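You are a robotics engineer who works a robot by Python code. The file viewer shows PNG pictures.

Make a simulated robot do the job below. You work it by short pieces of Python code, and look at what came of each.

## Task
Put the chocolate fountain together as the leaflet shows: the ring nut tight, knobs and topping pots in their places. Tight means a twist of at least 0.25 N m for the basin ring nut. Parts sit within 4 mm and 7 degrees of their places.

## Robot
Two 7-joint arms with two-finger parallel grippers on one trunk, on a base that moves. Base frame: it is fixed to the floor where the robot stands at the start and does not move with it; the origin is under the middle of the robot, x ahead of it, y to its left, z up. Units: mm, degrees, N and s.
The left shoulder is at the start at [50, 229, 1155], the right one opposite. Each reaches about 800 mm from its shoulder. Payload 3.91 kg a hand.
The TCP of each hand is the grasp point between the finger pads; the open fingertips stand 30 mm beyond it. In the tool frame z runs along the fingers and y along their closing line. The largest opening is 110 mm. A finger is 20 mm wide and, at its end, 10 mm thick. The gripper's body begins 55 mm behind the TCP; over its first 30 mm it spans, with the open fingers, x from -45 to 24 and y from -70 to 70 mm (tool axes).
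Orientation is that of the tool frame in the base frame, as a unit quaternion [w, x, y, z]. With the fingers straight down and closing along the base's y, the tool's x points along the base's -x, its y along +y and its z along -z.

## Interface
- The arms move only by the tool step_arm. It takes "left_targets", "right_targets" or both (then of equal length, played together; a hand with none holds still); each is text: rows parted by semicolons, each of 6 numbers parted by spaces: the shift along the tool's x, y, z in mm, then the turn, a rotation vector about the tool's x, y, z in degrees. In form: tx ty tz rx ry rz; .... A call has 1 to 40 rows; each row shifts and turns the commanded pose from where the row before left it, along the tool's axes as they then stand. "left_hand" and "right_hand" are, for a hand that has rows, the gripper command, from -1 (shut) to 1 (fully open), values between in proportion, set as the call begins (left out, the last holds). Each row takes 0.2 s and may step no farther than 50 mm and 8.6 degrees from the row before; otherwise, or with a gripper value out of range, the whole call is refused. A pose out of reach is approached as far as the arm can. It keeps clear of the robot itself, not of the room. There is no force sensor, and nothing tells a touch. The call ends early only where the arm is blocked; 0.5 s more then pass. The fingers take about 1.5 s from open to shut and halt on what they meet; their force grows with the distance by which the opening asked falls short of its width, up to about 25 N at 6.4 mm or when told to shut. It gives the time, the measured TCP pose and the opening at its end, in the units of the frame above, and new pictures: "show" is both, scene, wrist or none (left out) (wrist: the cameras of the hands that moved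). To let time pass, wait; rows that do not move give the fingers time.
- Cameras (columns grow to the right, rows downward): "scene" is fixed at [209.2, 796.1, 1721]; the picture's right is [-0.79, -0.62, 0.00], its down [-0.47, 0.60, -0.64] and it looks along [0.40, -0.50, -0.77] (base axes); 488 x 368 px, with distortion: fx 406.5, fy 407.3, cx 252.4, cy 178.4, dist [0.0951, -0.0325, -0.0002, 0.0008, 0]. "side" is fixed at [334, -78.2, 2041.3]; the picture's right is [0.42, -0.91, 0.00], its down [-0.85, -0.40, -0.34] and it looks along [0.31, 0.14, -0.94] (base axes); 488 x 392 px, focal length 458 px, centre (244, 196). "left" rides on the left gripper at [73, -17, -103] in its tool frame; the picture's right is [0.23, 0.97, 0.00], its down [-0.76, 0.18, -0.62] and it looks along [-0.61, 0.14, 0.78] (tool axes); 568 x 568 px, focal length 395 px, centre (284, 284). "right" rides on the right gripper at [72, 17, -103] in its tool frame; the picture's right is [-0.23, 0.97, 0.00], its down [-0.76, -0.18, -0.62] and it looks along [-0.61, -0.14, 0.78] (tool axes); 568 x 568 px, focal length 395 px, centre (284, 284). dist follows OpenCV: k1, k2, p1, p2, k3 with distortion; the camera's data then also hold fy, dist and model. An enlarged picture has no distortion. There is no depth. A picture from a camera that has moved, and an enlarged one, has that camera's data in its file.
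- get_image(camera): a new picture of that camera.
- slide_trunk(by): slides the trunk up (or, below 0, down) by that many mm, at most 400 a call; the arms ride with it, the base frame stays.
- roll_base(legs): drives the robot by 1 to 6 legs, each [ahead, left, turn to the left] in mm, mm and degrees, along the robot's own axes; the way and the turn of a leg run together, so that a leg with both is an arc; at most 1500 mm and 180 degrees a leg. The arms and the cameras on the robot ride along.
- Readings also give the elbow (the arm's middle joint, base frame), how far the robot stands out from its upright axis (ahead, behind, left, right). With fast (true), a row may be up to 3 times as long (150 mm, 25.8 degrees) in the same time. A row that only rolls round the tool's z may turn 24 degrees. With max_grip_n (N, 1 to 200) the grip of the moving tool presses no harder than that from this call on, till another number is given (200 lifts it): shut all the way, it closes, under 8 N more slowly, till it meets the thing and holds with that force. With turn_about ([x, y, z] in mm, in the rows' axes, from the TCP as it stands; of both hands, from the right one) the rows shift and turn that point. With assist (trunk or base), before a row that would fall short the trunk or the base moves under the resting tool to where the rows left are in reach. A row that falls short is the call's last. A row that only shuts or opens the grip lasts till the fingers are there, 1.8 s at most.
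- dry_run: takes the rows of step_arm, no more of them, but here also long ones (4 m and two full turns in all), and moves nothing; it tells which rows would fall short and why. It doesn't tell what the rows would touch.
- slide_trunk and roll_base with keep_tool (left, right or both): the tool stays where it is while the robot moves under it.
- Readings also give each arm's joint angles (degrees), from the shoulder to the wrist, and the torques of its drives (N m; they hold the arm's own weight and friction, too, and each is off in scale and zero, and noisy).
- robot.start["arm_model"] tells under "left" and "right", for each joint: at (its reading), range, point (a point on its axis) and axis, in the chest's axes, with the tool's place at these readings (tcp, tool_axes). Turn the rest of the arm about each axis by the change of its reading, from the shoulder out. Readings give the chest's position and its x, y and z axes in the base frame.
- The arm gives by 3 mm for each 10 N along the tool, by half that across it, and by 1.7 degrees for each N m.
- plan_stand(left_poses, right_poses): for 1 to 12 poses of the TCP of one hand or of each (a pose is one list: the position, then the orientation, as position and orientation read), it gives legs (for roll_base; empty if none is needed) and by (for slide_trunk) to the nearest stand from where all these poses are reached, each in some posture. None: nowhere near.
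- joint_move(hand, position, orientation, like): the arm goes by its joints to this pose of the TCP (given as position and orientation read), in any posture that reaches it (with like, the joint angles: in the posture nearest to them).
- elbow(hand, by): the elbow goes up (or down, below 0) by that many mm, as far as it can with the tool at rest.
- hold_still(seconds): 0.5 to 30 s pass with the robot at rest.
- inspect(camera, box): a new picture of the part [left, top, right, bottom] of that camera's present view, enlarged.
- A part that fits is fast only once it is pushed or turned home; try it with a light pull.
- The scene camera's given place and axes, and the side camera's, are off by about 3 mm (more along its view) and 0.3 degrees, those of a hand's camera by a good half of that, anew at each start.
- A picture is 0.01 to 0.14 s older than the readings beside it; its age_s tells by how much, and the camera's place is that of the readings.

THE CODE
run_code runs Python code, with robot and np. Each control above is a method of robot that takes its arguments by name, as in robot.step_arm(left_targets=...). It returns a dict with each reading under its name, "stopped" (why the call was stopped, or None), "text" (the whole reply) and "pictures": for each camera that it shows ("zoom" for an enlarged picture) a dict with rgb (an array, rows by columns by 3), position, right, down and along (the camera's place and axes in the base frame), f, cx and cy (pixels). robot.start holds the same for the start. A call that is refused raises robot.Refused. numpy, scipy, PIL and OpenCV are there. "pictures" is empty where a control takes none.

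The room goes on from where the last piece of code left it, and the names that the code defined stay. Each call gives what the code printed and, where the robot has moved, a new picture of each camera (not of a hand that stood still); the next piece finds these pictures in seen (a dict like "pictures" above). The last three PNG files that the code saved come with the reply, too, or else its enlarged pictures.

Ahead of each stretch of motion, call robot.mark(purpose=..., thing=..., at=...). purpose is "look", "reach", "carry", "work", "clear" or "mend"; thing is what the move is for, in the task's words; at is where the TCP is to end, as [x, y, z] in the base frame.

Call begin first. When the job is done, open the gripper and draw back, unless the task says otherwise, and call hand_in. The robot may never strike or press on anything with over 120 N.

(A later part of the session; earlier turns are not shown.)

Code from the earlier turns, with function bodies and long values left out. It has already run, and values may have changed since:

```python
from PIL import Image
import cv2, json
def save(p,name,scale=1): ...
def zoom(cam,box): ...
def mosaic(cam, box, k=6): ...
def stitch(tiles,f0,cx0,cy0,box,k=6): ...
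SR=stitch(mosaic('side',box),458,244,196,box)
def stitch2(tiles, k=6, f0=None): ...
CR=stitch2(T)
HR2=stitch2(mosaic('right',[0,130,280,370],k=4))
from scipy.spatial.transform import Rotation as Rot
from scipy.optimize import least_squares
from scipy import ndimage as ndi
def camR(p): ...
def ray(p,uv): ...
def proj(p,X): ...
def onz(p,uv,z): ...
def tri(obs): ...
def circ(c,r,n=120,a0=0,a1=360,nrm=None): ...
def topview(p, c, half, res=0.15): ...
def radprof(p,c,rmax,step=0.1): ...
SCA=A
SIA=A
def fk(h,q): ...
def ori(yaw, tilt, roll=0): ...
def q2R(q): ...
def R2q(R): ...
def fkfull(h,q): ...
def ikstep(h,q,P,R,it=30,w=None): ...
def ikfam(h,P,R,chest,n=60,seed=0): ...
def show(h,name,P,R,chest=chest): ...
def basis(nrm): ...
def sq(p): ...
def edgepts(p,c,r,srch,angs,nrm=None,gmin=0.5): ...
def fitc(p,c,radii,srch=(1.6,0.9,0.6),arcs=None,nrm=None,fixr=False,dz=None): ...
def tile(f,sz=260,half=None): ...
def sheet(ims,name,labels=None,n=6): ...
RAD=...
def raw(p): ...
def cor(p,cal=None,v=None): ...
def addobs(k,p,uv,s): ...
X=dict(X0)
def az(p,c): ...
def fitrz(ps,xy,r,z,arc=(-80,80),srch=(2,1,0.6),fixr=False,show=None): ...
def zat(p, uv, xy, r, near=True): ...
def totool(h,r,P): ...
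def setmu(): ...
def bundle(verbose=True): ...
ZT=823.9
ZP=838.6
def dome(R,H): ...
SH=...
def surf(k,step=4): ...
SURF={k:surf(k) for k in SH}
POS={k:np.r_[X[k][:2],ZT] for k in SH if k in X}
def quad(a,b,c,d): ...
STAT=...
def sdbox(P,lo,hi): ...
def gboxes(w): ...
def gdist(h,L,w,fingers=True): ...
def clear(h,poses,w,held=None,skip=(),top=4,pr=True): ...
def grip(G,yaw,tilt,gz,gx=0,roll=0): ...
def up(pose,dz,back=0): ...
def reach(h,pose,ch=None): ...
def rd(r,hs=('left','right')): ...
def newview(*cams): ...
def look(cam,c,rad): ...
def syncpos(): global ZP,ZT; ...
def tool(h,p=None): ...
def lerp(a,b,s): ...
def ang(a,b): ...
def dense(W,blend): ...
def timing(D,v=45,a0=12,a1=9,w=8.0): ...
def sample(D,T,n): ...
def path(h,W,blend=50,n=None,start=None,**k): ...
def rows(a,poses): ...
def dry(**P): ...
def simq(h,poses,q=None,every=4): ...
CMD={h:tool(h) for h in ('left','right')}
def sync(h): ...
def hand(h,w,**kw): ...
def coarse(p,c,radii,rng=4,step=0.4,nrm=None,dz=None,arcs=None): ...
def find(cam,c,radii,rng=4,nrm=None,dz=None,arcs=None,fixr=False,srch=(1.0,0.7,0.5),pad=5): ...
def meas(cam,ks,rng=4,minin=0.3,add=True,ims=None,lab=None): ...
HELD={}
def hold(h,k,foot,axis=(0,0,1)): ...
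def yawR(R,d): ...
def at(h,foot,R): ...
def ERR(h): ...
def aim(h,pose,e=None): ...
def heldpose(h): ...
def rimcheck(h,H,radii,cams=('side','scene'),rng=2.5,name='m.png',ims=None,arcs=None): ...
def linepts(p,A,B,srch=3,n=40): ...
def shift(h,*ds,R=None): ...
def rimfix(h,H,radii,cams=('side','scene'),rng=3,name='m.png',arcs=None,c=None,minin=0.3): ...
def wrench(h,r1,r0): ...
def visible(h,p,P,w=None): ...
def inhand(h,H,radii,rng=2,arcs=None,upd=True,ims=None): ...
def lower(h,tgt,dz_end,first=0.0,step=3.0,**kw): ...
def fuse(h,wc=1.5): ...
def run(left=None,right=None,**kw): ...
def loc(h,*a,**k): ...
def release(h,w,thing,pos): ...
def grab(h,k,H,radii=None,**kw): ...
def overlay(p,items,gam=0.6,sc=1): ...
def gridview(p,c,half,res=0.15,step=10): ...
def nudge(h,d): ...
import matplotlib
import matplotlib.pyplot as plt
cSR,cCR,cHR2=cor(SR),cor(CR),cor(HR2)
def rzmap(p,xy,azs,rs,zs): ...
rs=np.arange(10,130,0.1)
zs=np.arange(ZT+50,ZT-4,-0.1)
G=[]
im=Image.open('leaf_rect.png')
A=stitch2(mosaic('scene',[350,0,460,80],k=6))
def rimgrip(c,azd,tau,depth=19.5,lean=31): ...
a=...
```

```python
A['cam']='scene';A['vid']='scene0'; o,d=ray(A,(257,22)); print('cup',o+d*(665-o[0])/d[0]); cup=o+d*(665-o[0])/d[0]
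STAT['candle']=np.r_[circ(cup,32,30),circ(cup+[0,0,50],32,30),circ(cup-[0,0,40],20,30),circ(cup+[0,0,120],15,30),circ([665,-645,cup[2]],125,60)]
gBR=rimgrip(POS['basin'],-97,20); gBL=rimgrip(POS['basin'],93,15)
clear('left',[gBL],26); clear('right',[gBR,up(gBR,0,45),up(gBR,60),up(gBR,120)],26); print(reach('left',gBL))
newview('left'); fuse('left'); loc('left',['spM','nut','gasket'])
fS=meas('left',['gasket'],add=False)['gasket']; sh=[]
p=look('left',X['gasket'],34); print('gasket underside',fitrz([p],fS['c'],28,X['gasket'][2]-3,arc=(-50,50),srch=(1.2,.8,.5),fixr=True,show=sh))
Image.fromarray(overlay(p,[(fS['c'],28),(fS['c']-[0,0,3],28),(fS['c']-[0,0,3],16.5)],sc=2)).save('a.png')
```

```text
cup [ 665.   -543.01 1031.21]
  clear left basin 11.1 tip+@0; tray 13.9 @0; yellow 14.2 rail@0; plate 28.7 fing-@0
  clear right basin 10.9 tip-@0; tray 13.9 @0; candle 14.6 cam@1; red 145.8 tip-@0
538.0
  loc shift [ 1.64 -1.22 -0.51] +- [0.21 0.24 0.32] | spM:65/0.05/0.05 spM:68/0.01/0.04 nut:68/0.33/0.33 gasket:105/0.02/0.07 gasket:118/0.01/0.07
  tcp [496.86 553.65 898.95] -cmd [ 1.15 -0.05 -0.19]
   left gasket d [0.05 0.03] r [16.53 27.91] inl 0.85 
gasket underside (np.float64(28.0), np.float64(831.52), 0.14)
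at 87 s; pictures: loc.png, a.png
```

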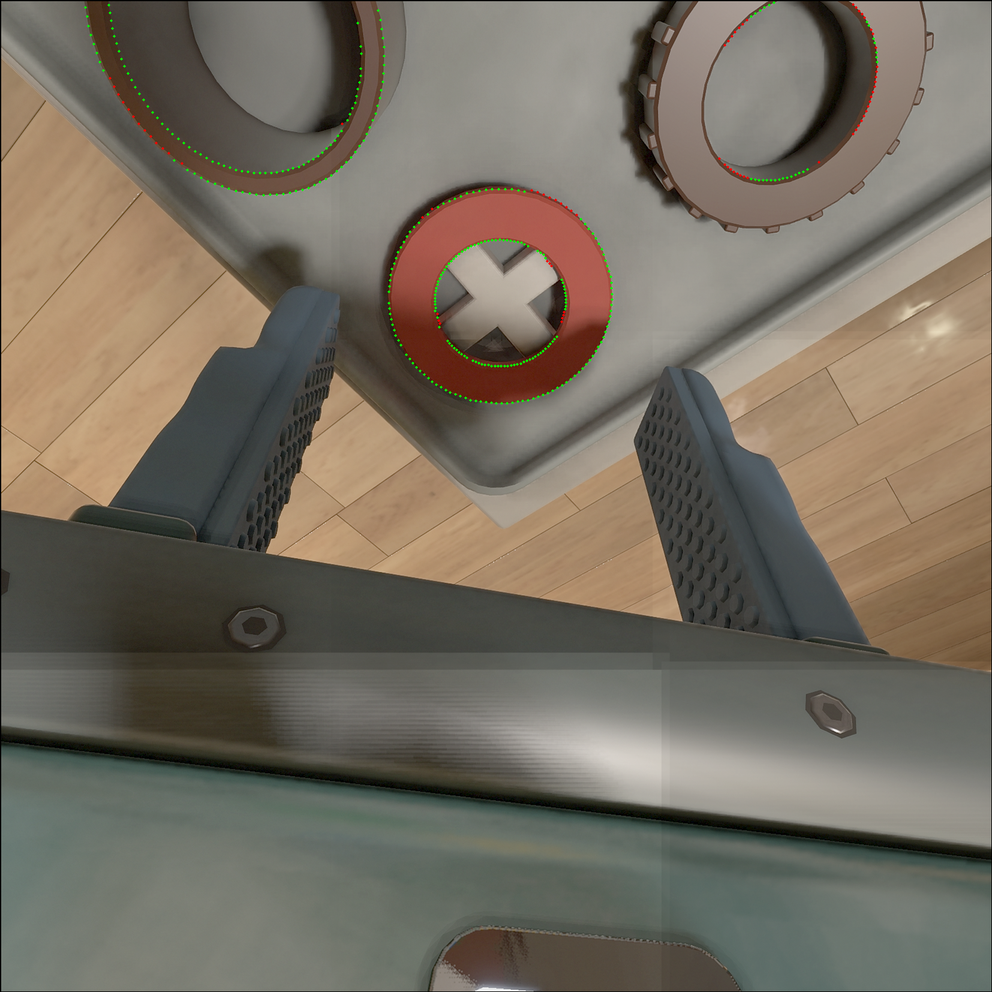

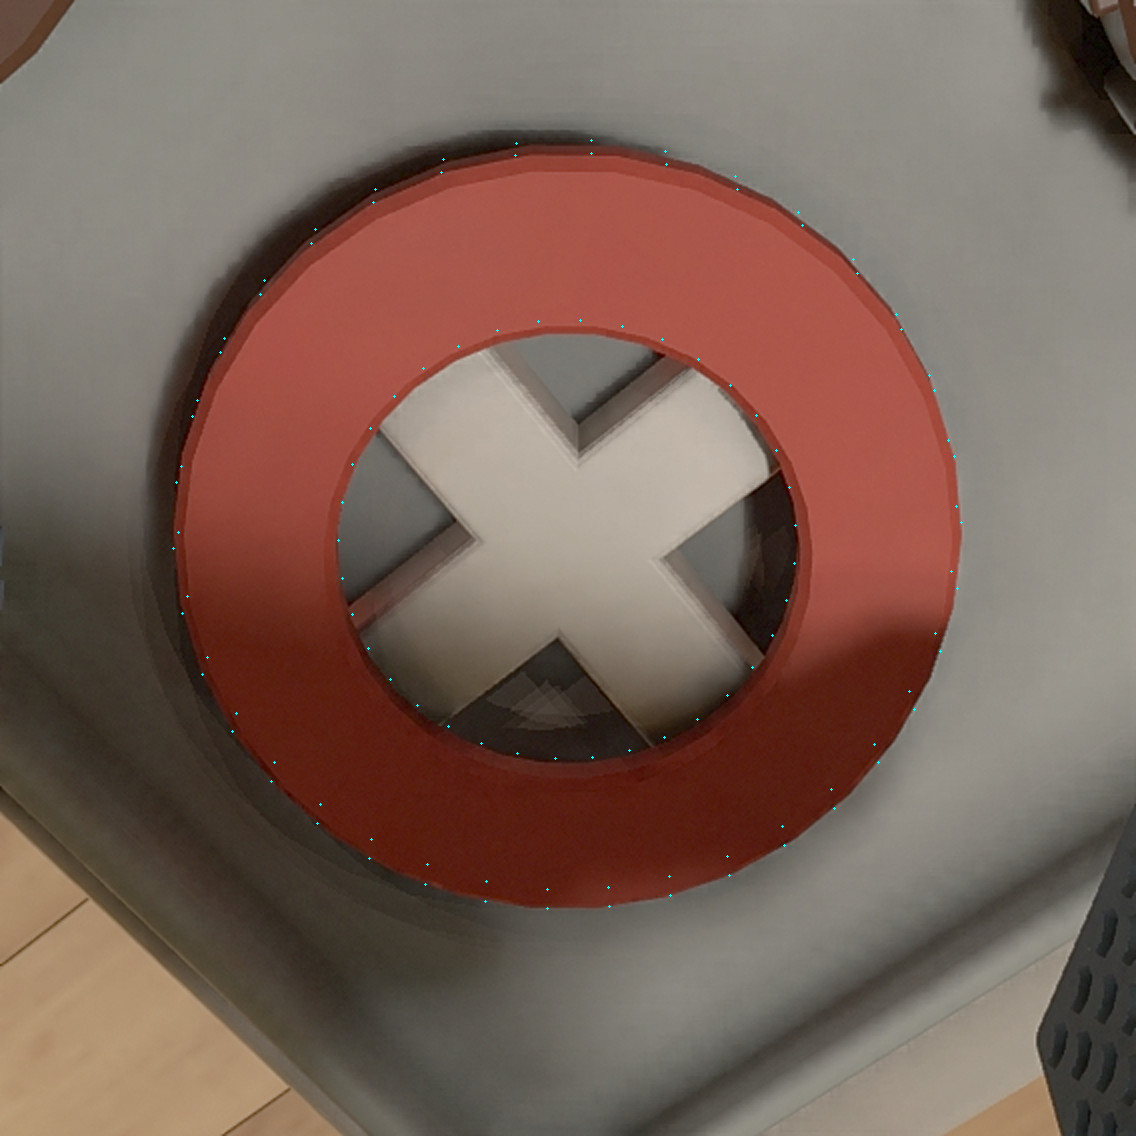

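```python
eL=ERR('left').copy()
gBR=rimgrip(POS['basin'],-102,22); gBL=rimgrip(POS['basin'],92,13); hBR=up(gBR,0,30)
clear('left',[gBL],26); print(reach('left',gBL))
robot.mark(purpose='clear',thing='red knob',at=up(CMD['right'],60)[0].round(0).tolist())
run(right=shift('right',[0,0,7]),quiet=True)
hand('right',36,quiet=True); POS['red']=np.array([541,207.7,ZP+2.2]); HELD.pop('right')
W=[up(CMD['right'],70,10),(np.array([520,-20,985.]),ori(25,24)),(hBR[0]+[-25,15,50],hBR[1]),hBR]
pr=path('right',W,blend=[45,120,40],a1=4); clear('right',pr,36)
gS=grip(np.r_[fS['c'][:2],827.6],-50,0,30)
pl=path('left',[aim('left',up(gS,25),eL),aim('left',gS,eL)],blend=20,v=15,a1=2,a0=3); clear('left',pl,66)
dry(right=pr,left=pl+[pl[-1]]*(len(pr)-len(pl)))
robot.mark(purpose='reach',thing='red gasket (left hand), basin rim (right hand)',at=gS[0].round(0).tolist())
run(left=pl,right=pr)
loc('left',['spM','nut','gasket']); T=tool('left'); print('gasket in tool',(X['gasket']-T[0])@T[1])
```

```text
clear left basin 11.1 tip+@0; tray 13.9 @0; yellow 14.0 rail@0; plate 28.7 fing-@0
543.0
  clear right red 4.3 tip-@0; plate 13.3 tip-@0; heat 14.3 tip-@0; basin 18.3 tip-@22
  clear left gasket 4.2 tip-@5; tray 4.5 @6; spM 13.8 fing-@5; nut 21.8 tip+@4
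every row is in reach
left n 7 t 93.1 tcp [495.47 554.91 856.8 ] -cmd [ 0.87  1.13 -1.  ] [-0.17 -0.12 -0.04] w 66.4 
   q [ 117.   94. -122.  123.  -94.   86.  -21.] elb [222.7, 686.3, 1066.0] chest z 1077.3 tq [4.44, -4.01, 5.09, -0.22, 0.1, -0.13, -0.02]
right n 23 t 93.1 tcp [ 588.62 -388.45  900.75] -cmd [0.74 0.28 0.76] [0.04 0.19 0.37] w 35.9 
   q [ 83.  96. -89.  87. -58.  62.  -1.] elb [213.3, -394.4, 1078.6] chest z 1077.3 tq [4.54, 2.69, 6.5, -0.45, 0.5, -0.55, 0.14]
  loc shift [ 0.44 -1.5  -0.34] +- [0.16 0.21 0.3 ] | spM:58/0.06/0.06 spM:54/-0.01/0.05 nut:57/0.32/0.38 gasket:108/0.04/0.06 gasket:112/-0.00/0.05
  tcp [495.85 554.39 856.16] -cmd [ 1.25  0.61 -1.64]
gasket in tool [ 0.35  0.54 23.71]
at 93 s; pictures: scene, right, left, side, loc.png
```

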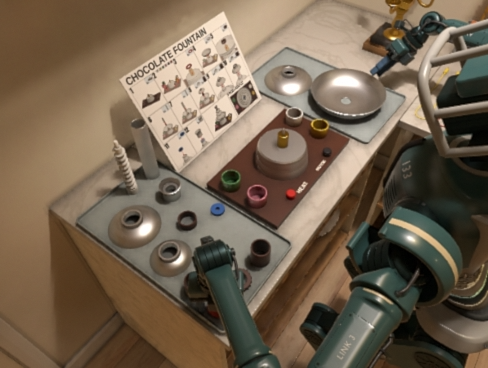

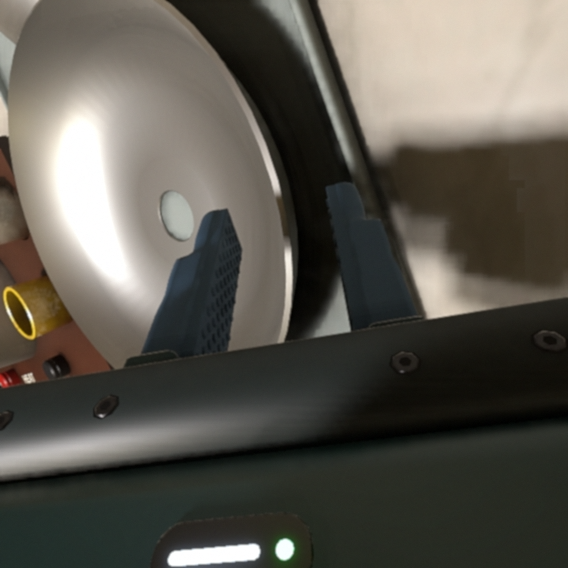

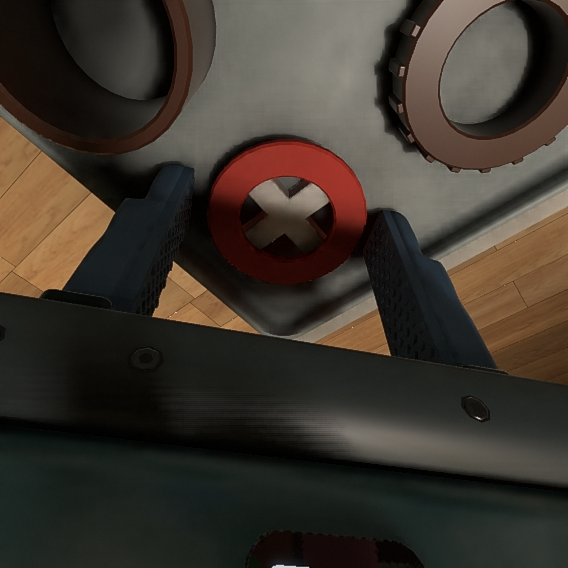

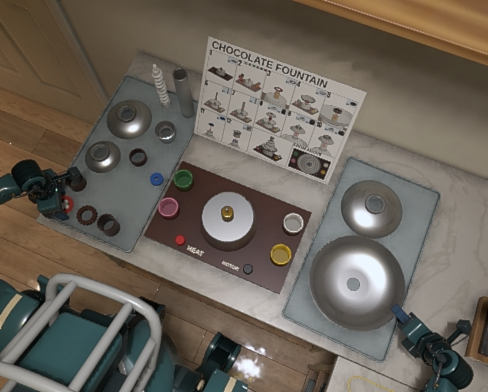

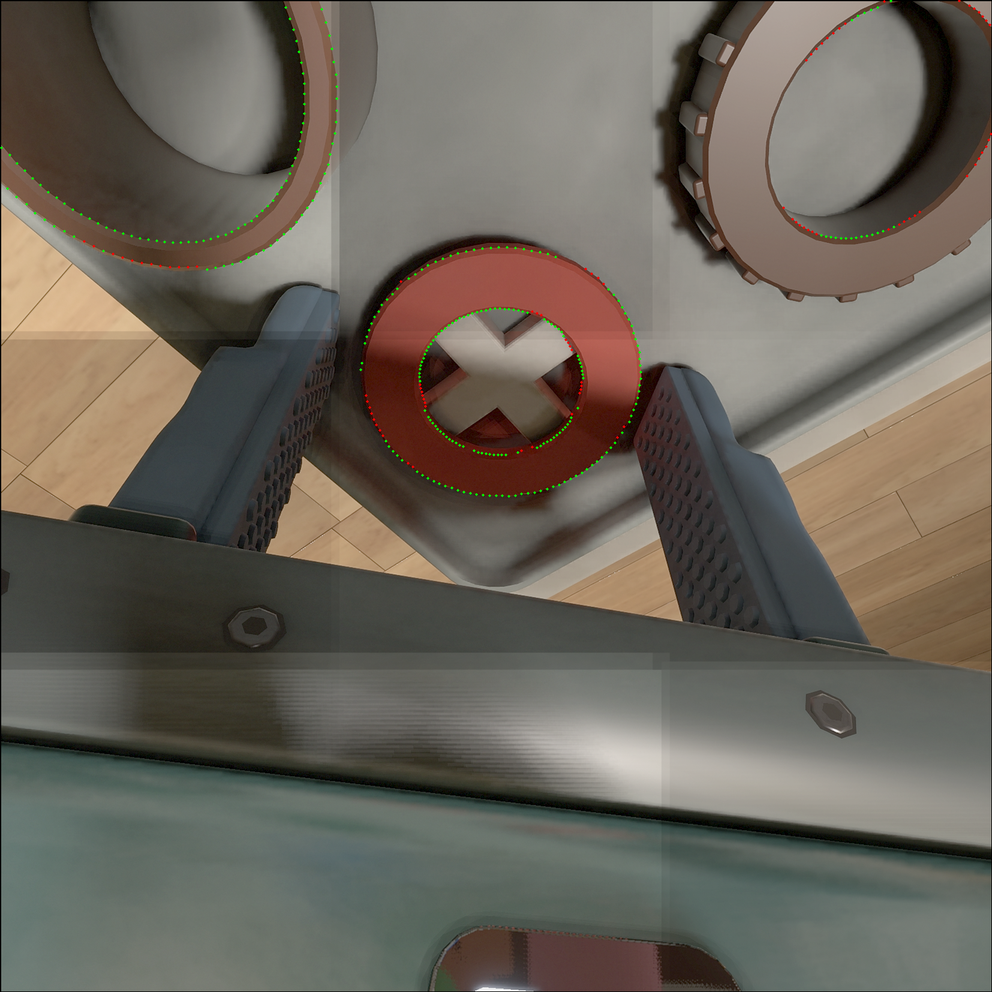

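```python
grab('left','gasket',3)
C0=X['boss'][:2].copy(); ZB=944.8
R=ori(-35,0)
W=[up(CMD['left'],120),at('left',np.r_[C0+[-8,22],1010],R),at('left',np.r_[C0+[-0.5,-1],975],R),at('left',np.r_[C0+[-0.5,-1],ZB+4.5],R)]
pl=path('left',W,blend=[70,50,12],a1=3); clear('left',pl[2:-6],56,held=HELD['left']); dry(left=pl)
robot.mark(purpose='carry',thing='red gasket',at=at('left',np.r_[C0,906.5],R)[0].round(0).tolist())
r=run(left=pl)
loc('left',['housetop','whiteP','greenP'],['back']); ims=[]; f=inhand('left',3,RAD['gasket'],ims=ims); print('foot',heldpose('left')[0],'boss',C0)
Image.fromarray(overlay(look('left',np.r_[C0,ZB],32),[(np.r_[C0,ZB-1.5],15.7),(np.r_[C0,965],2),(np.r_[C0,ZB],4)],sc=1.6)).save('a.png')
```

```text
grip w 54.8 d [-0.14  1.2   0.  ] r [16.54 27.94] inl 0.78
held ('gasket', array([ 0.16,  0.12, 26.77]), array([ 0.,  0., -1.]))
  clear left spM 36.0 tip-@0; housing 37.0 tip+@13; nut 58.6 tip+@0; tray 67.6 @0
every row is in reach
left n 22 t 98.9 tcp [638.56 114.04 976.17] -cmd [-0.84  1.71  0.11] [-0.    0.29 -0.03] w 54.6 
   q [ 114.    5. -106.   78.  -64.   83.   33.] elb [510.2, 383.8, 1195.3] chest z 1076.0 tq [12.5, 2.19, 4.69, -2.82, -0.04, -0.19, -0.03]
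  loc shift [ 1.32 -1.66 -0.7 ] +- [0.3  0.28 0.24] | housetop:118/-0.07/0.07 greenP:11/0.03/0.04 greenP:20/-0.04/0.04
  tcp [639.24 113.65 976.56] -cmd [-0.16  1.32  0.49]
   in hand moved [ 0.51 -0.31 -0.  ] r [16.27 28.21] inl 0.62
foot [639.18 113.45 949.79] boss [639.96 113.14]
at 99 s; pictures: scene, left, side, loc.png, a.png
```

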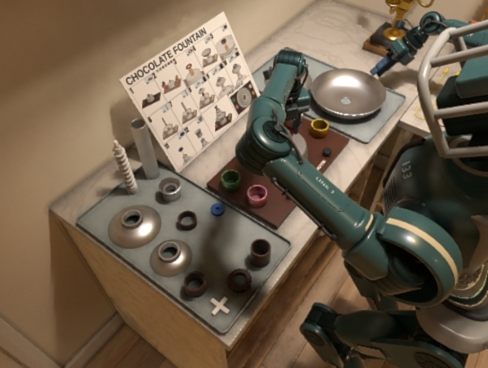

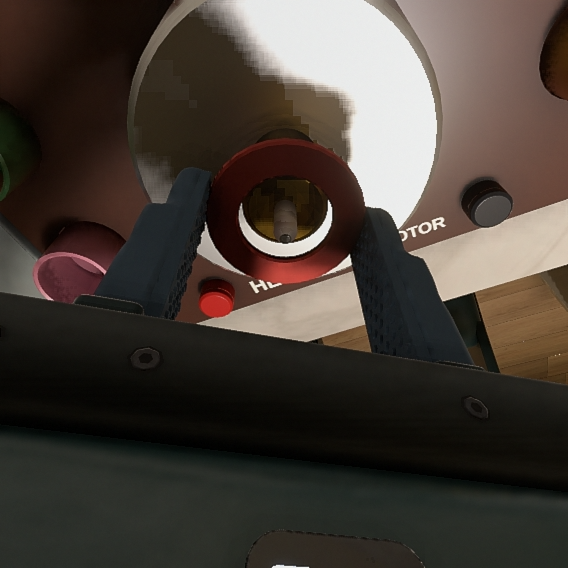

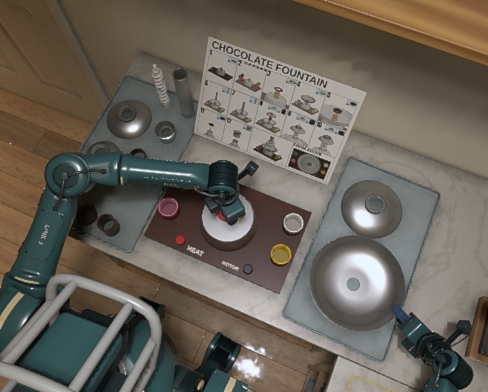

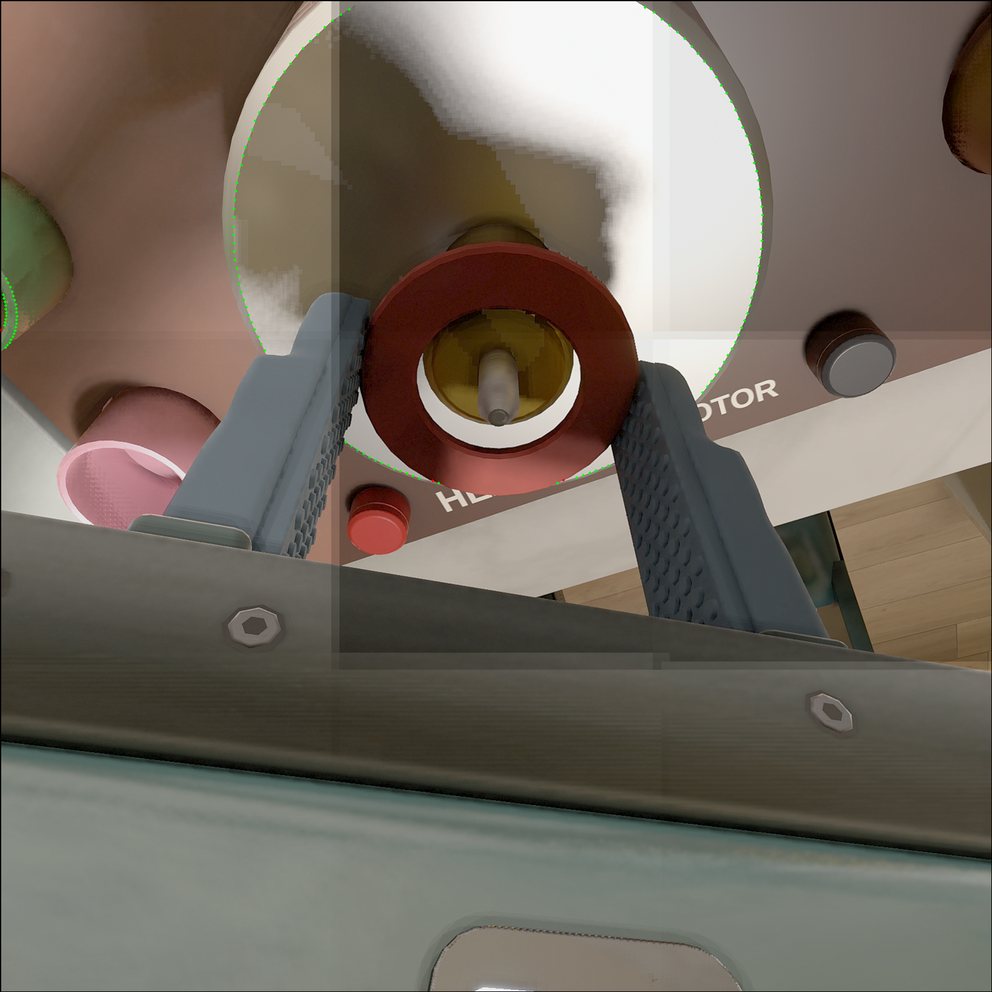

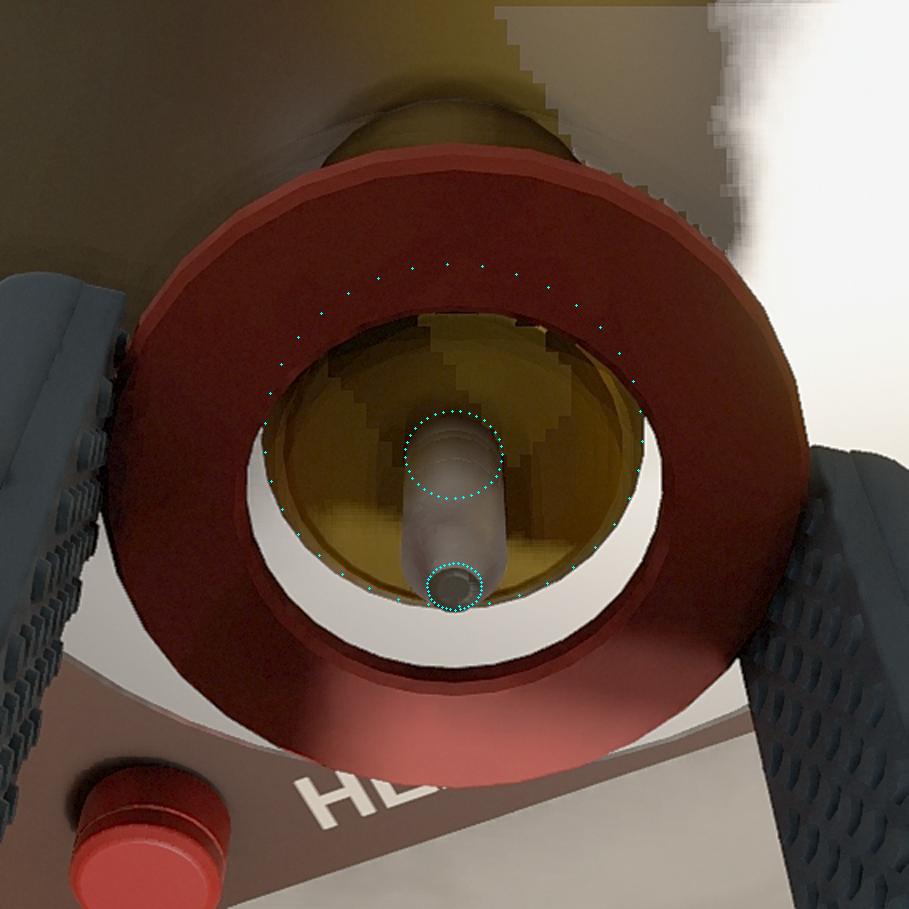

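```python
def pixc(h,H,radii):
    F,n=heldpose(h); f=find(h,F+H*n,radii,1.5,nrm=n); T=tool(h); return (f['c']-T[0])@T[1]
a0=pixc('left',3,RAD['gasket'])
lower('left',np.r_[C0,ZB],-5,first=-1.5,step=3)
loc('left',['housetop','pinkP','greenP']); a1=pixc('left',3,RAD['gasket']); F=heldpose('left')[0]; print('shift in hand',a1-a0,'foot',F)
if np.linalg.norm(a1-a0)<0.6 and F[2]<ZB-3:
    lower('left',np.r_[C0,X['housetop'][2]],3.6,first=-4,step=8)
    loc('left',['housetop','pinkP']); a1=pixc('left',3,RAD['gasket']); F=heldpose('left')[0]; print('shift in hand',a1-a0,'foot',F)
```

```text
lower by [ 0.78 -0.31] -9.99
left n 4 t 99.9 tcp [639.69 113.51 967.25] -cmd [-0.49  1.49  1.18] [0.06 0.22 0.05] w 54.6 
   q [ 113.    5. -106.   78.  -64.   82.   33.] elb [513.9, 379.4, 1192.6] chest z 1076.1 tq [10.97, 1.4, 3.89, -2.34, 0.01, -0.29, 0.01]
  force [0.08 0.66 3.62]
  loc shift [ 0.83 -0.89 -0.2 ] +- [0.28 0.27 0.25] | housetop:135/0.02/0.03 pinkP:45/0.01/0.07 pinkP:44/0.01/0.01 greenP:4/-0.06/0.06
  tcp [641.12 112.59 968.23] -cmd [0.94 0.57 2.16]
shift in hand [0.64 0.06 0.  ] foot [641.08 112.42 941.47]
at 100 s; pictures: scene, left, side, loc.png
```

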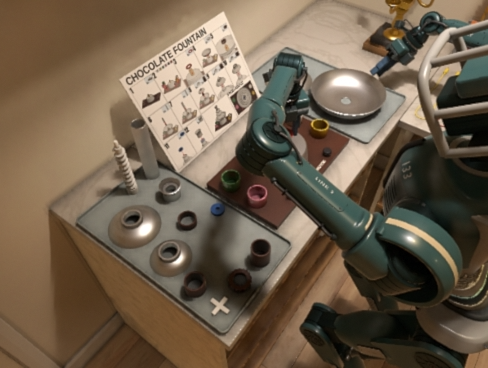

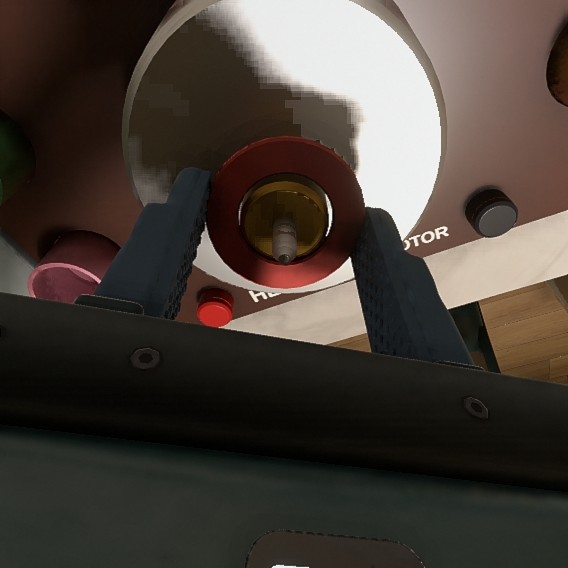

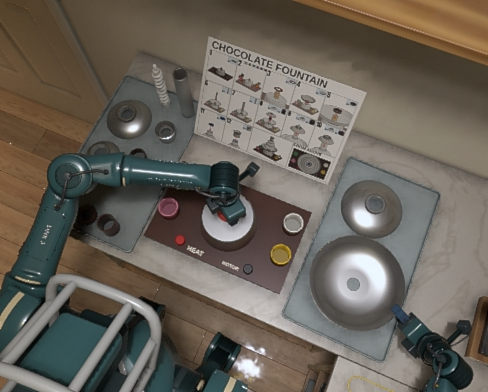

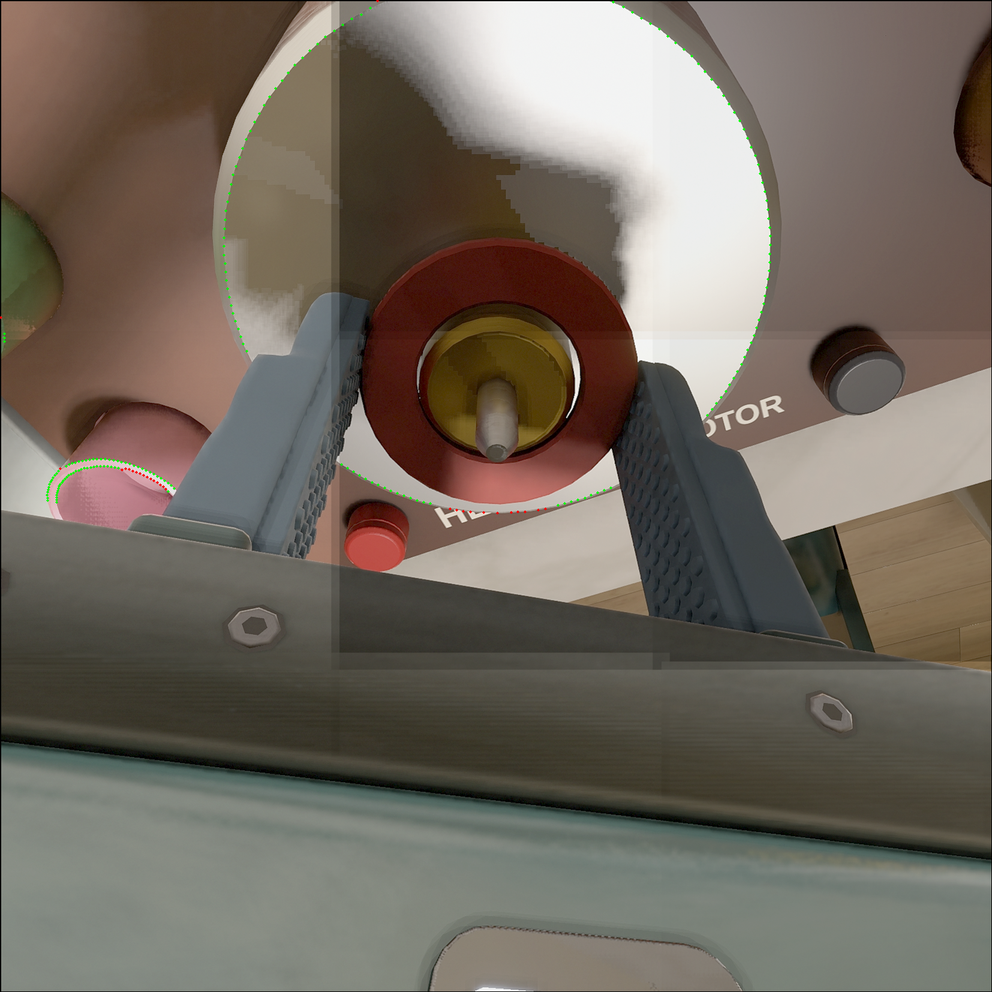

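```python
def fit3d(ps,c,n,rings,srch=(1.5,0.8,0.5),axis=None,sc=(3,3,3,20,20),ims=None):
    """pose of a solid of revolution; rings: (r, height along the axis from c, kind) ; kind: 'all','near','far' or (a0,a1) from the camera's side"""
    c=np.array(c,float); n=np.array(n,float); c0=c.copy(); n0=n.copy()
    for s in srch:
        D=[]; B=basis(n)
        for p,*vis in [(q if isinstance(q,tuple) else (q,)) for q in ps]:
            for r,hh,kind in rings:
                cc=c+hh*n; v=(p['position']-cc)@B; a0=np.degrees(np.arctan2(v[1],v[0]))
                a=dict(all=(0,360),near=(-75,75),far=(105,255)).get(kind,kind); an=np.arange(a0+a[0],a0+a[1],min(3,150/r))
                if vis:
                    P=cc+np.c_[r*np.cos(np.radians(an)),r*np.sin(np.radians(an)),0*an]@B.T; an=an[vis[0](P)]
                if len(an)<3: continue
                aa,rr,g=edgepts(p,cc,r,s,an,n); P=cc+np.c_[rr*np.cos(aa),rr*np.sin(aa),0*aa]@B.T
                d=P-p['position']; D.append((p,r,hh,d/np.linalg.norm(d,axis=1)[:,None]))
        B0=basis(n0)
        def un(x): return c0+x[:3],Rot.from_rotvec(np.radians(B0[:,:2]@x[3:] if axis is None else np.array(axis)*x[3])).apply(n0)
        def res(x,split=False):
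            cc,nn=un(x); o=[]
            for p,r,hh,d in D:
                t=((cc+hh*nn-p['position'])@nn)/(d@nn); o.append(np.linalg.norm(p['position']+d*t[:,None]-cc-hh*nn,axis=1)-r)
            if split: return o
            k=max(0.12,s/5)
            return np.r_[np.concatenate([np.sign(e)*np.sqrt(np.log1p((e/k)**2))*k/0.15*np.sqrt(6/max(len(e),20)) for e in o]),x/np.array(sc)]
        x=locals().get('x',np.zeros(5)+1e-4); so=least_squares(res,x); x=so.x; c,n=un(x)
    es=res(x,True); sd=np.sqrt(np.diag(np.linalg.inv(so.jac.T@so.jac)))
    print('   fit3d',c,'tilt',np.degrees(n[:2]),'sd',sd,'|',' '.join('%d/%.2f/%.2f'%(len(e),np.median(e),np.median(np.abs(e))) for e in es if len(e)))
    if ims is not None:
        for q in ps:
            p=q[0] if isinstance(q,tuple) else q
            im=overlay(p,[(c+hh*n,r,n) for r,hh,k in rings],sc=1.3); ims.append(cv2.copyMakeBorder(im,0,740-im.shape[0],0,740-im.shape[1],cv2.BORDER_CONSTANT))
    return c,n
T=tool('left'); F,n=heldpose('left'); p=look('left',F,32); ims=[]
nt=Rot.from_rotvec(T[1][:,1]*np.radians(-10)).apply(n); 
if nt@T[1][:,0]<0: nt=Rot.from_rotvec(T[1][:,1]*np.radians(10)).apply(n)
c,nn=fit3d([p],F+1.5*n,nt,[(28,0.9,'far'),(28,-0.9,'near'),(16.5,0.9,'near')],axis=T[1][:,1],ims=ims,sc=(1,1,1,20,20))
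print('centre in tool',(c-T[0])@T[1],'normal in tool',nn@T[1],np.degrees(np.arcsin(nn@T[1][:,0])),'off boss',c[:2]-C0)
sheet(ims,'a.png')
```

```text
fit3d [641.16 112.32 943.13] tilt [ 6.78 -4.68] sd [ 0.18  0.1   0.4   0.65 20.  ] | 49/-0.02/0.03 50/-0.01/0.05 50/0.02/0.03
centre in tool [ 0.28  0.16 25.1 ] normal in tool [ 0.14  0.   -0.99] 8.059684130752046 off boss [ 1.2  -0.82]
at 100 s; pictures: a.png
```

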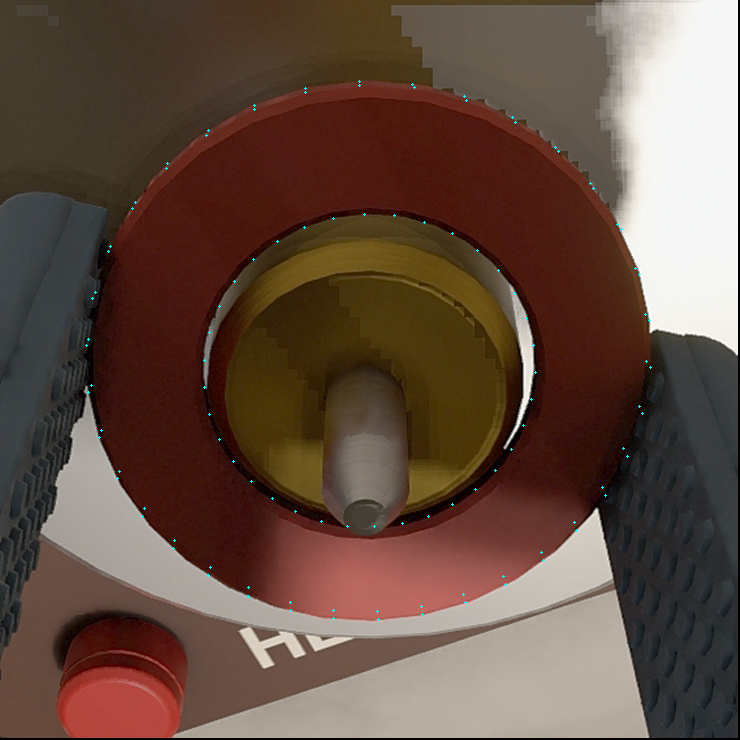

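```python
T=tool('left'); HELD['left']=('gasket',(c-1.5*nn-T[0])@T[1],nn@T[1])
def level(h):
    """commanded orientation that makes the held part upright"""
    T=tool(h); n=T[1]@HELD[h][2]; ax=np.cross(n,[0,0,1.]); s=np.linalg.norm(ax)
    return Rot.from_rotvec(ax/s*np.arctan2(s,n[2])).as_matrix()@CMD[h][1]
R=level('left'); e=ERR('left')*[1,1,0.5]
robot.mark(purpose='mend',thing='red gasket',at=at('left',np.r_[C0,ZB+1],R)[0].round(0).tolist())
g1=aim('left',at('left',np.r_[C0+[-0.3,0.2],ZB+2.5],R),e); g2=aim('left',at('left',np.r_[C0+[-0.3,0.2],ZB+0.3],R),e)
run(left=[lerp(CMD['left'],g1,s) for s in (.25,.55,.85,1)]+[lerp(g1,g2,.5),g2])
loc('left',['housetop','pinkP']); T=tool('left'); F,n=heldpose('left'); p=look('left',F,32); ims=[]
c,nn=fit3d([p],F+1.5*n,n,[(28,0.9,'far'),(28,-0.9,'near'),(16.5,0.9,'near')],axis=T[1][:,1],ims=ims,sc=(1,1,1,20,20)); print('off boss',c[:2]-C0,c[2]-1.5-ZB); sheet(ims,'a.png')
```

```text
left n 6 t 101.4 tcp [635.54 116.18 971.33] -cmd [-0.08  1.07  1.01] [0.22 0.14 0.06] w 54.6 
   q [ 115.   10. -106.   88.  -70.   74.   38.] elb [506.1, 410.2, 1201.6] chest z 1076.0 tq [12.13, 1.35, 5.06, -2.87, -0.13, -0.29, -0.01]
  loc shift [ 1.05 -1.98 -0.58] +- [0.28 0.29 0.27] | housetop:158/-0.03/0.03 pinkP:13/0.02/0.05 pinkP:18/-0.05/0.05
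  tcp [635.84 115.36 970.42] -cmd [0.22 0.25 0.1 ]
   fit3d [638.89 113.11 945.59] tilt [ 0.78 -0.74] sd [ 0.12  0.07  0.41  0.75 20.  ] | 49/-0.01/0.04 48/-0.03/0.06 31/0.02/0.02
off boss [-1.07 -0.03] -0.7053717976529015
at 101 s; pictures: scene, left, side, loc.png, a.png
```

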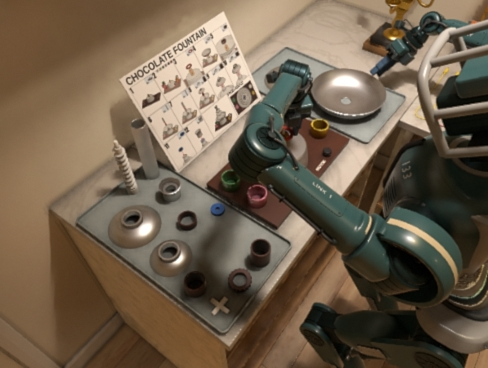

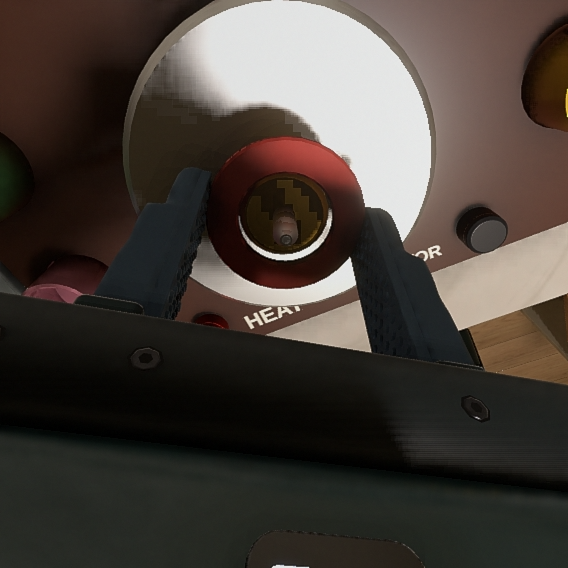

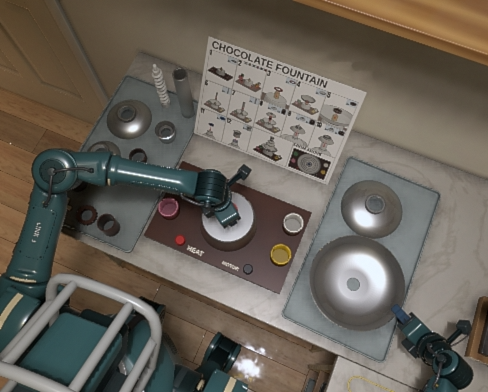

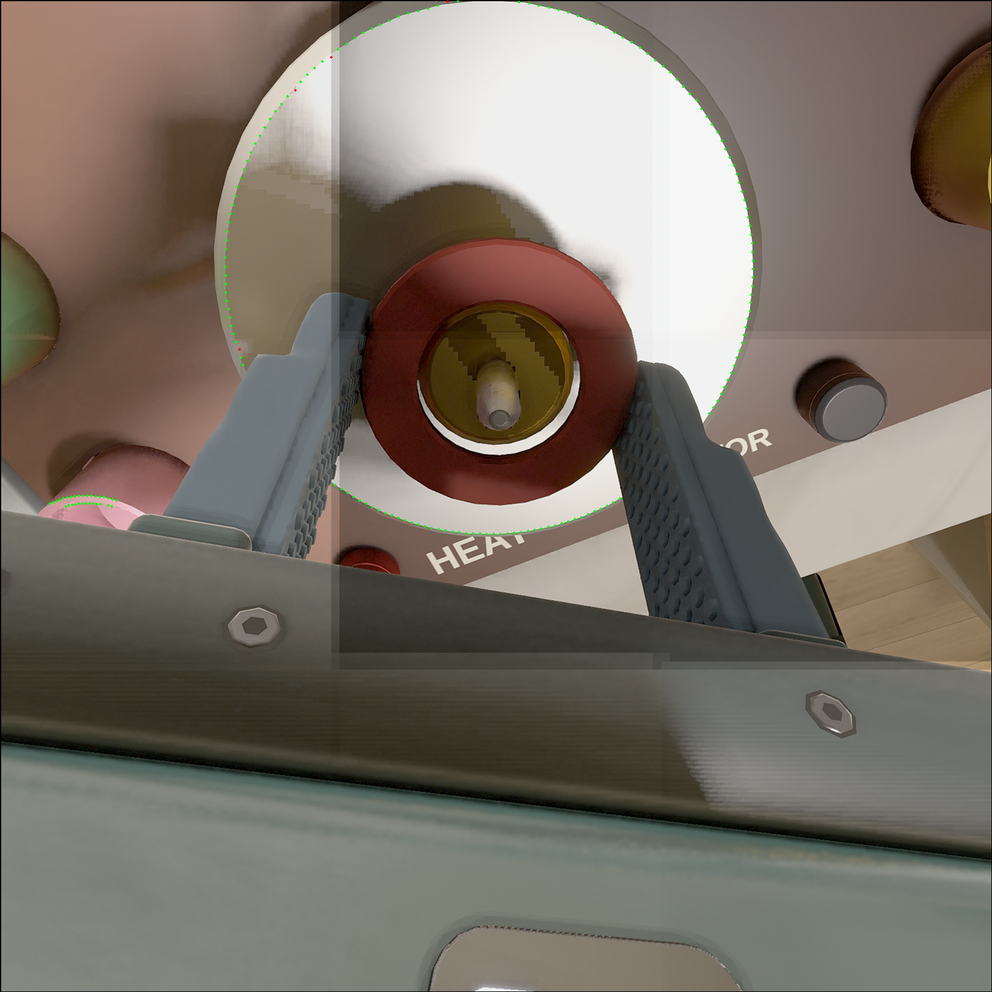

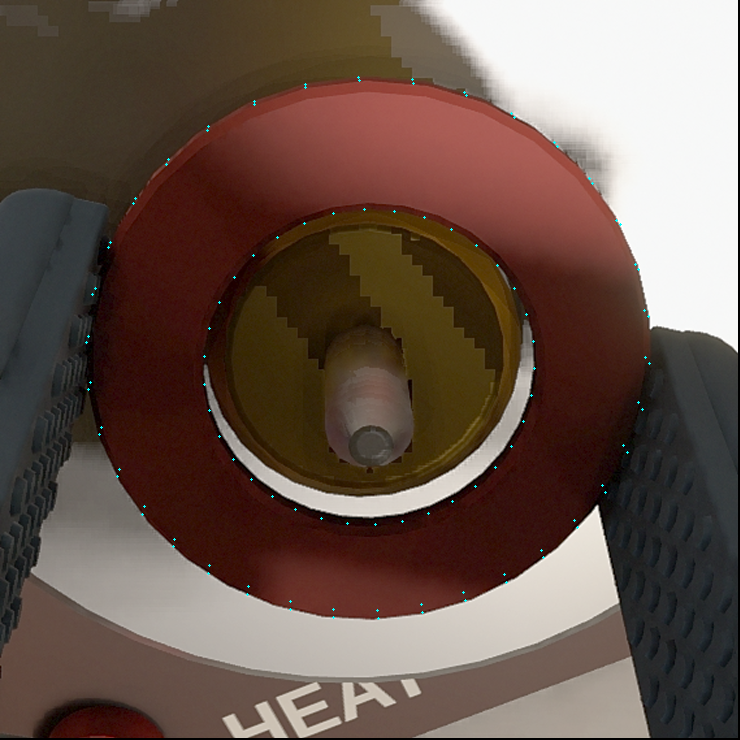

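```python
def gask():
    loc('left',['housetop']); T=tool('left'); F,n=heldpose('left'); p=look('left',F,32); ims=[]
    c,nn=fit3d([p],F+1.5*n,n,[(28,0.9,'far'),(28,-0.9,'near'),(16.5,0.9,'near')],axis=T[1][:,1],ims=ims,sc=(.5,.5,.5,20,20)); print('off boss',c[:2]-C0,'foot over housing',c[2]-1.5-X['housetop'][2]); sheet(ims,'a.png'); return c,nn
robot.mark(purpose='carry',thing='red gasket',at=(CMD['left'][0]-[0,0,36]).round(0).tolist())
run(left=shift('left',[0.5,0,-0.7],[0.6,0,-2.5],[0.6,0,-5],[0.6,0,-7.5]))
c,nn=gask()
```

```text
left n 4 t 102.5 tcp [636.27 115.56 962.46] -cmd [ 0.05  0.45 -0.36] [ 0.19  0.24 -0.03] w 54.6 
   q [ 114.   10. -107.   88.  -70.   73.   38.] elb [505.7, 406.9, 1197.4] chest z 1076.0 tq [12.52, 1.25, 4.95, -3.21, -0.15, -0.28, 0.02]
  loc shift [ 1.41 -1.81  0.72] +- [0.28 0.29 0.29] | housetop:162/-0.04/0.05
  tcp [637.13 115.27 963.01] -cmd [0.91 0.16 0.19]
   fit3d [640.14 113.02 938.2 ] tilt [ 0.87 -0.73] sd [ 0.1   0.07  0.33  0.61 20.  ] | 49/-0.01/0.03 47/-0.04/0.06 39/0.03/0.04
off boss [ 0.18 -0.12] foot over housing 33.28437505732575
at 103 s; pictures: scene, left, side, loc.png, a.png
```

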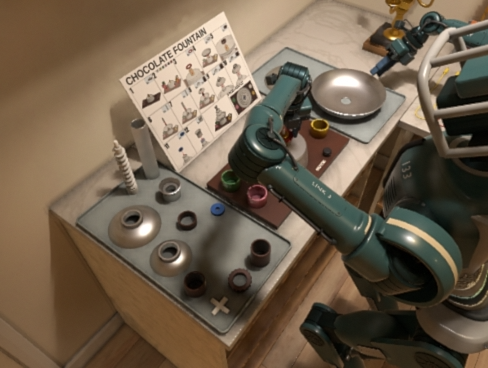

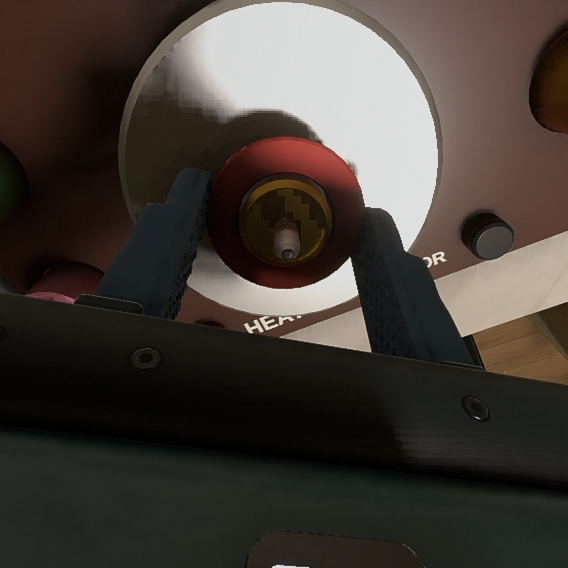

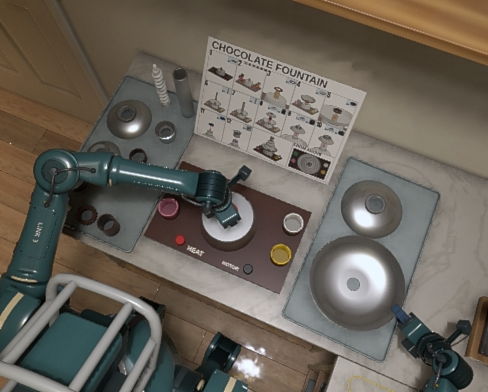

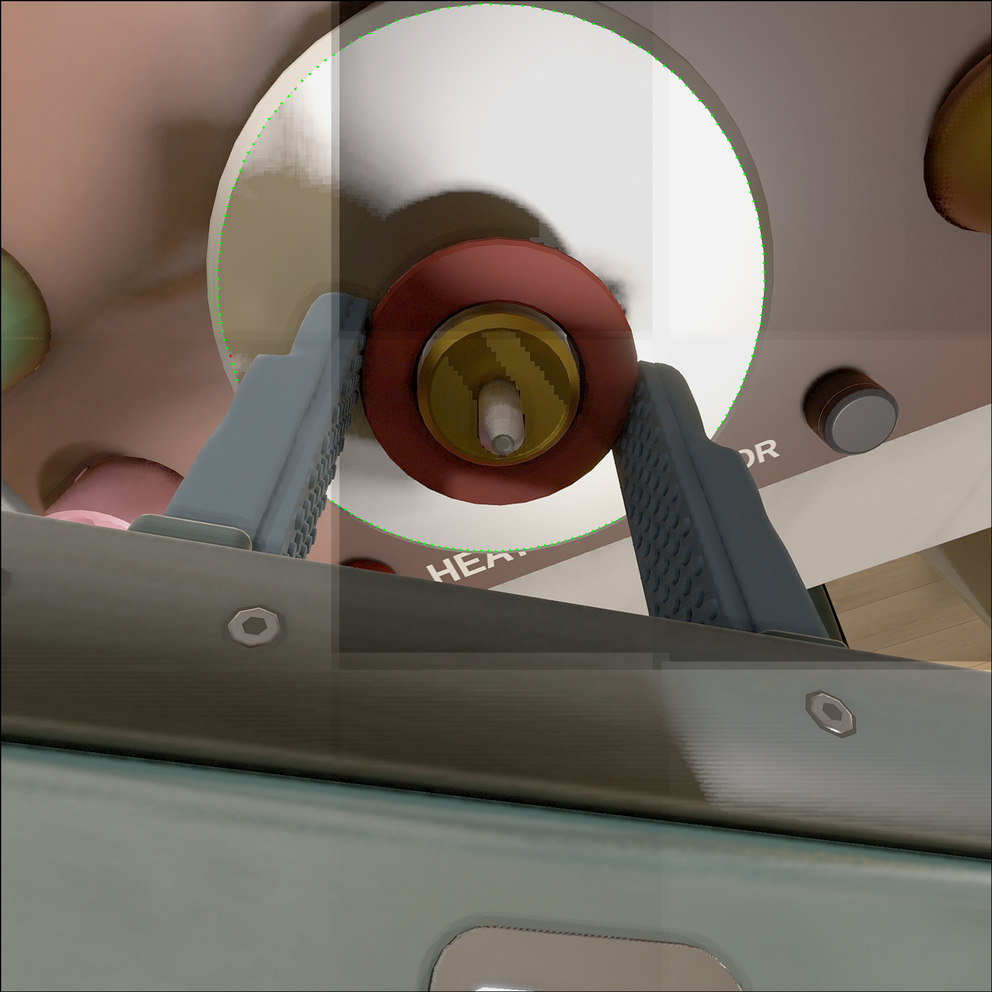

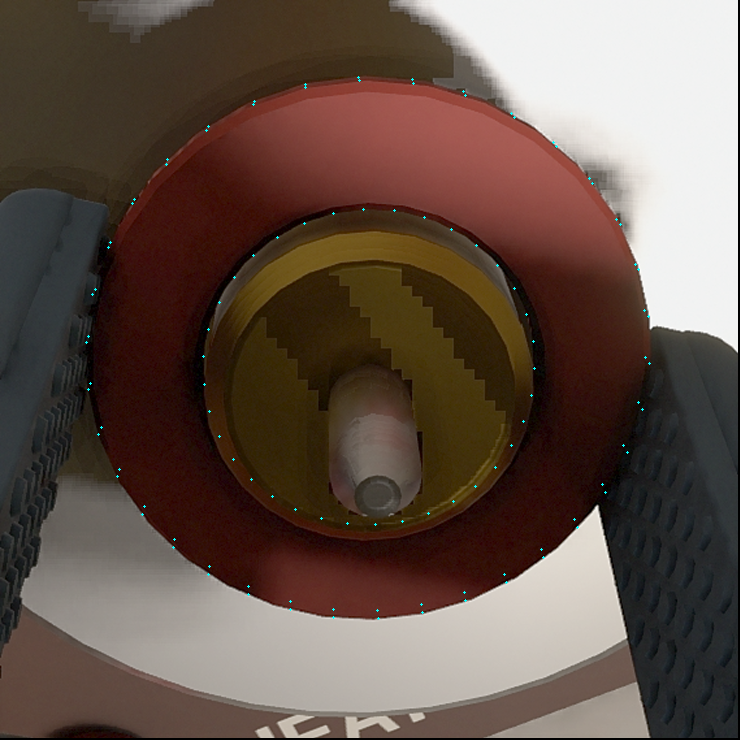

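```python
run(left=shift('left',*[[-0.2,0.1,-z] for z in (3,8,14,20,25,28)]))
c,nn=gask()
```

```text
left n 6 t 103.9 tcp [635.58 116.22 936.17] -cmd [-0.44  1.01  1.36] [-0.09  0.01 -0.05] w 54.6 
   q [ 112.   10. -109.   90.  -73.   70.   40.] elb [512.3, 409.5, 1189.9] chest z 1076.0 tq [10.14, 0.59, 3.76, -1.87, 0.35, 0.43, 0.04]
  loc shift [ 1.25 -1.55 -0.36] +- [0.26 0.26 0.29] | housetop:105/0.00/0.04
  tcp [636.21 115.92 937.12] -cmd [0.2  0.71 2.3 ]
   fit3d [639.27 113.54 912.36] tilt [-2.16  1.52] sd [ 0.11  0.07  0.31  0.7  20.  ] | 24/0.00/0.14 37/-0.03/0.05 43/0.04/0.05
off boss [-0.69  0.4 ] foot over housing 7.447016742617279
at 104 s; pictures: scene, left, side, loc.png, a.png
```

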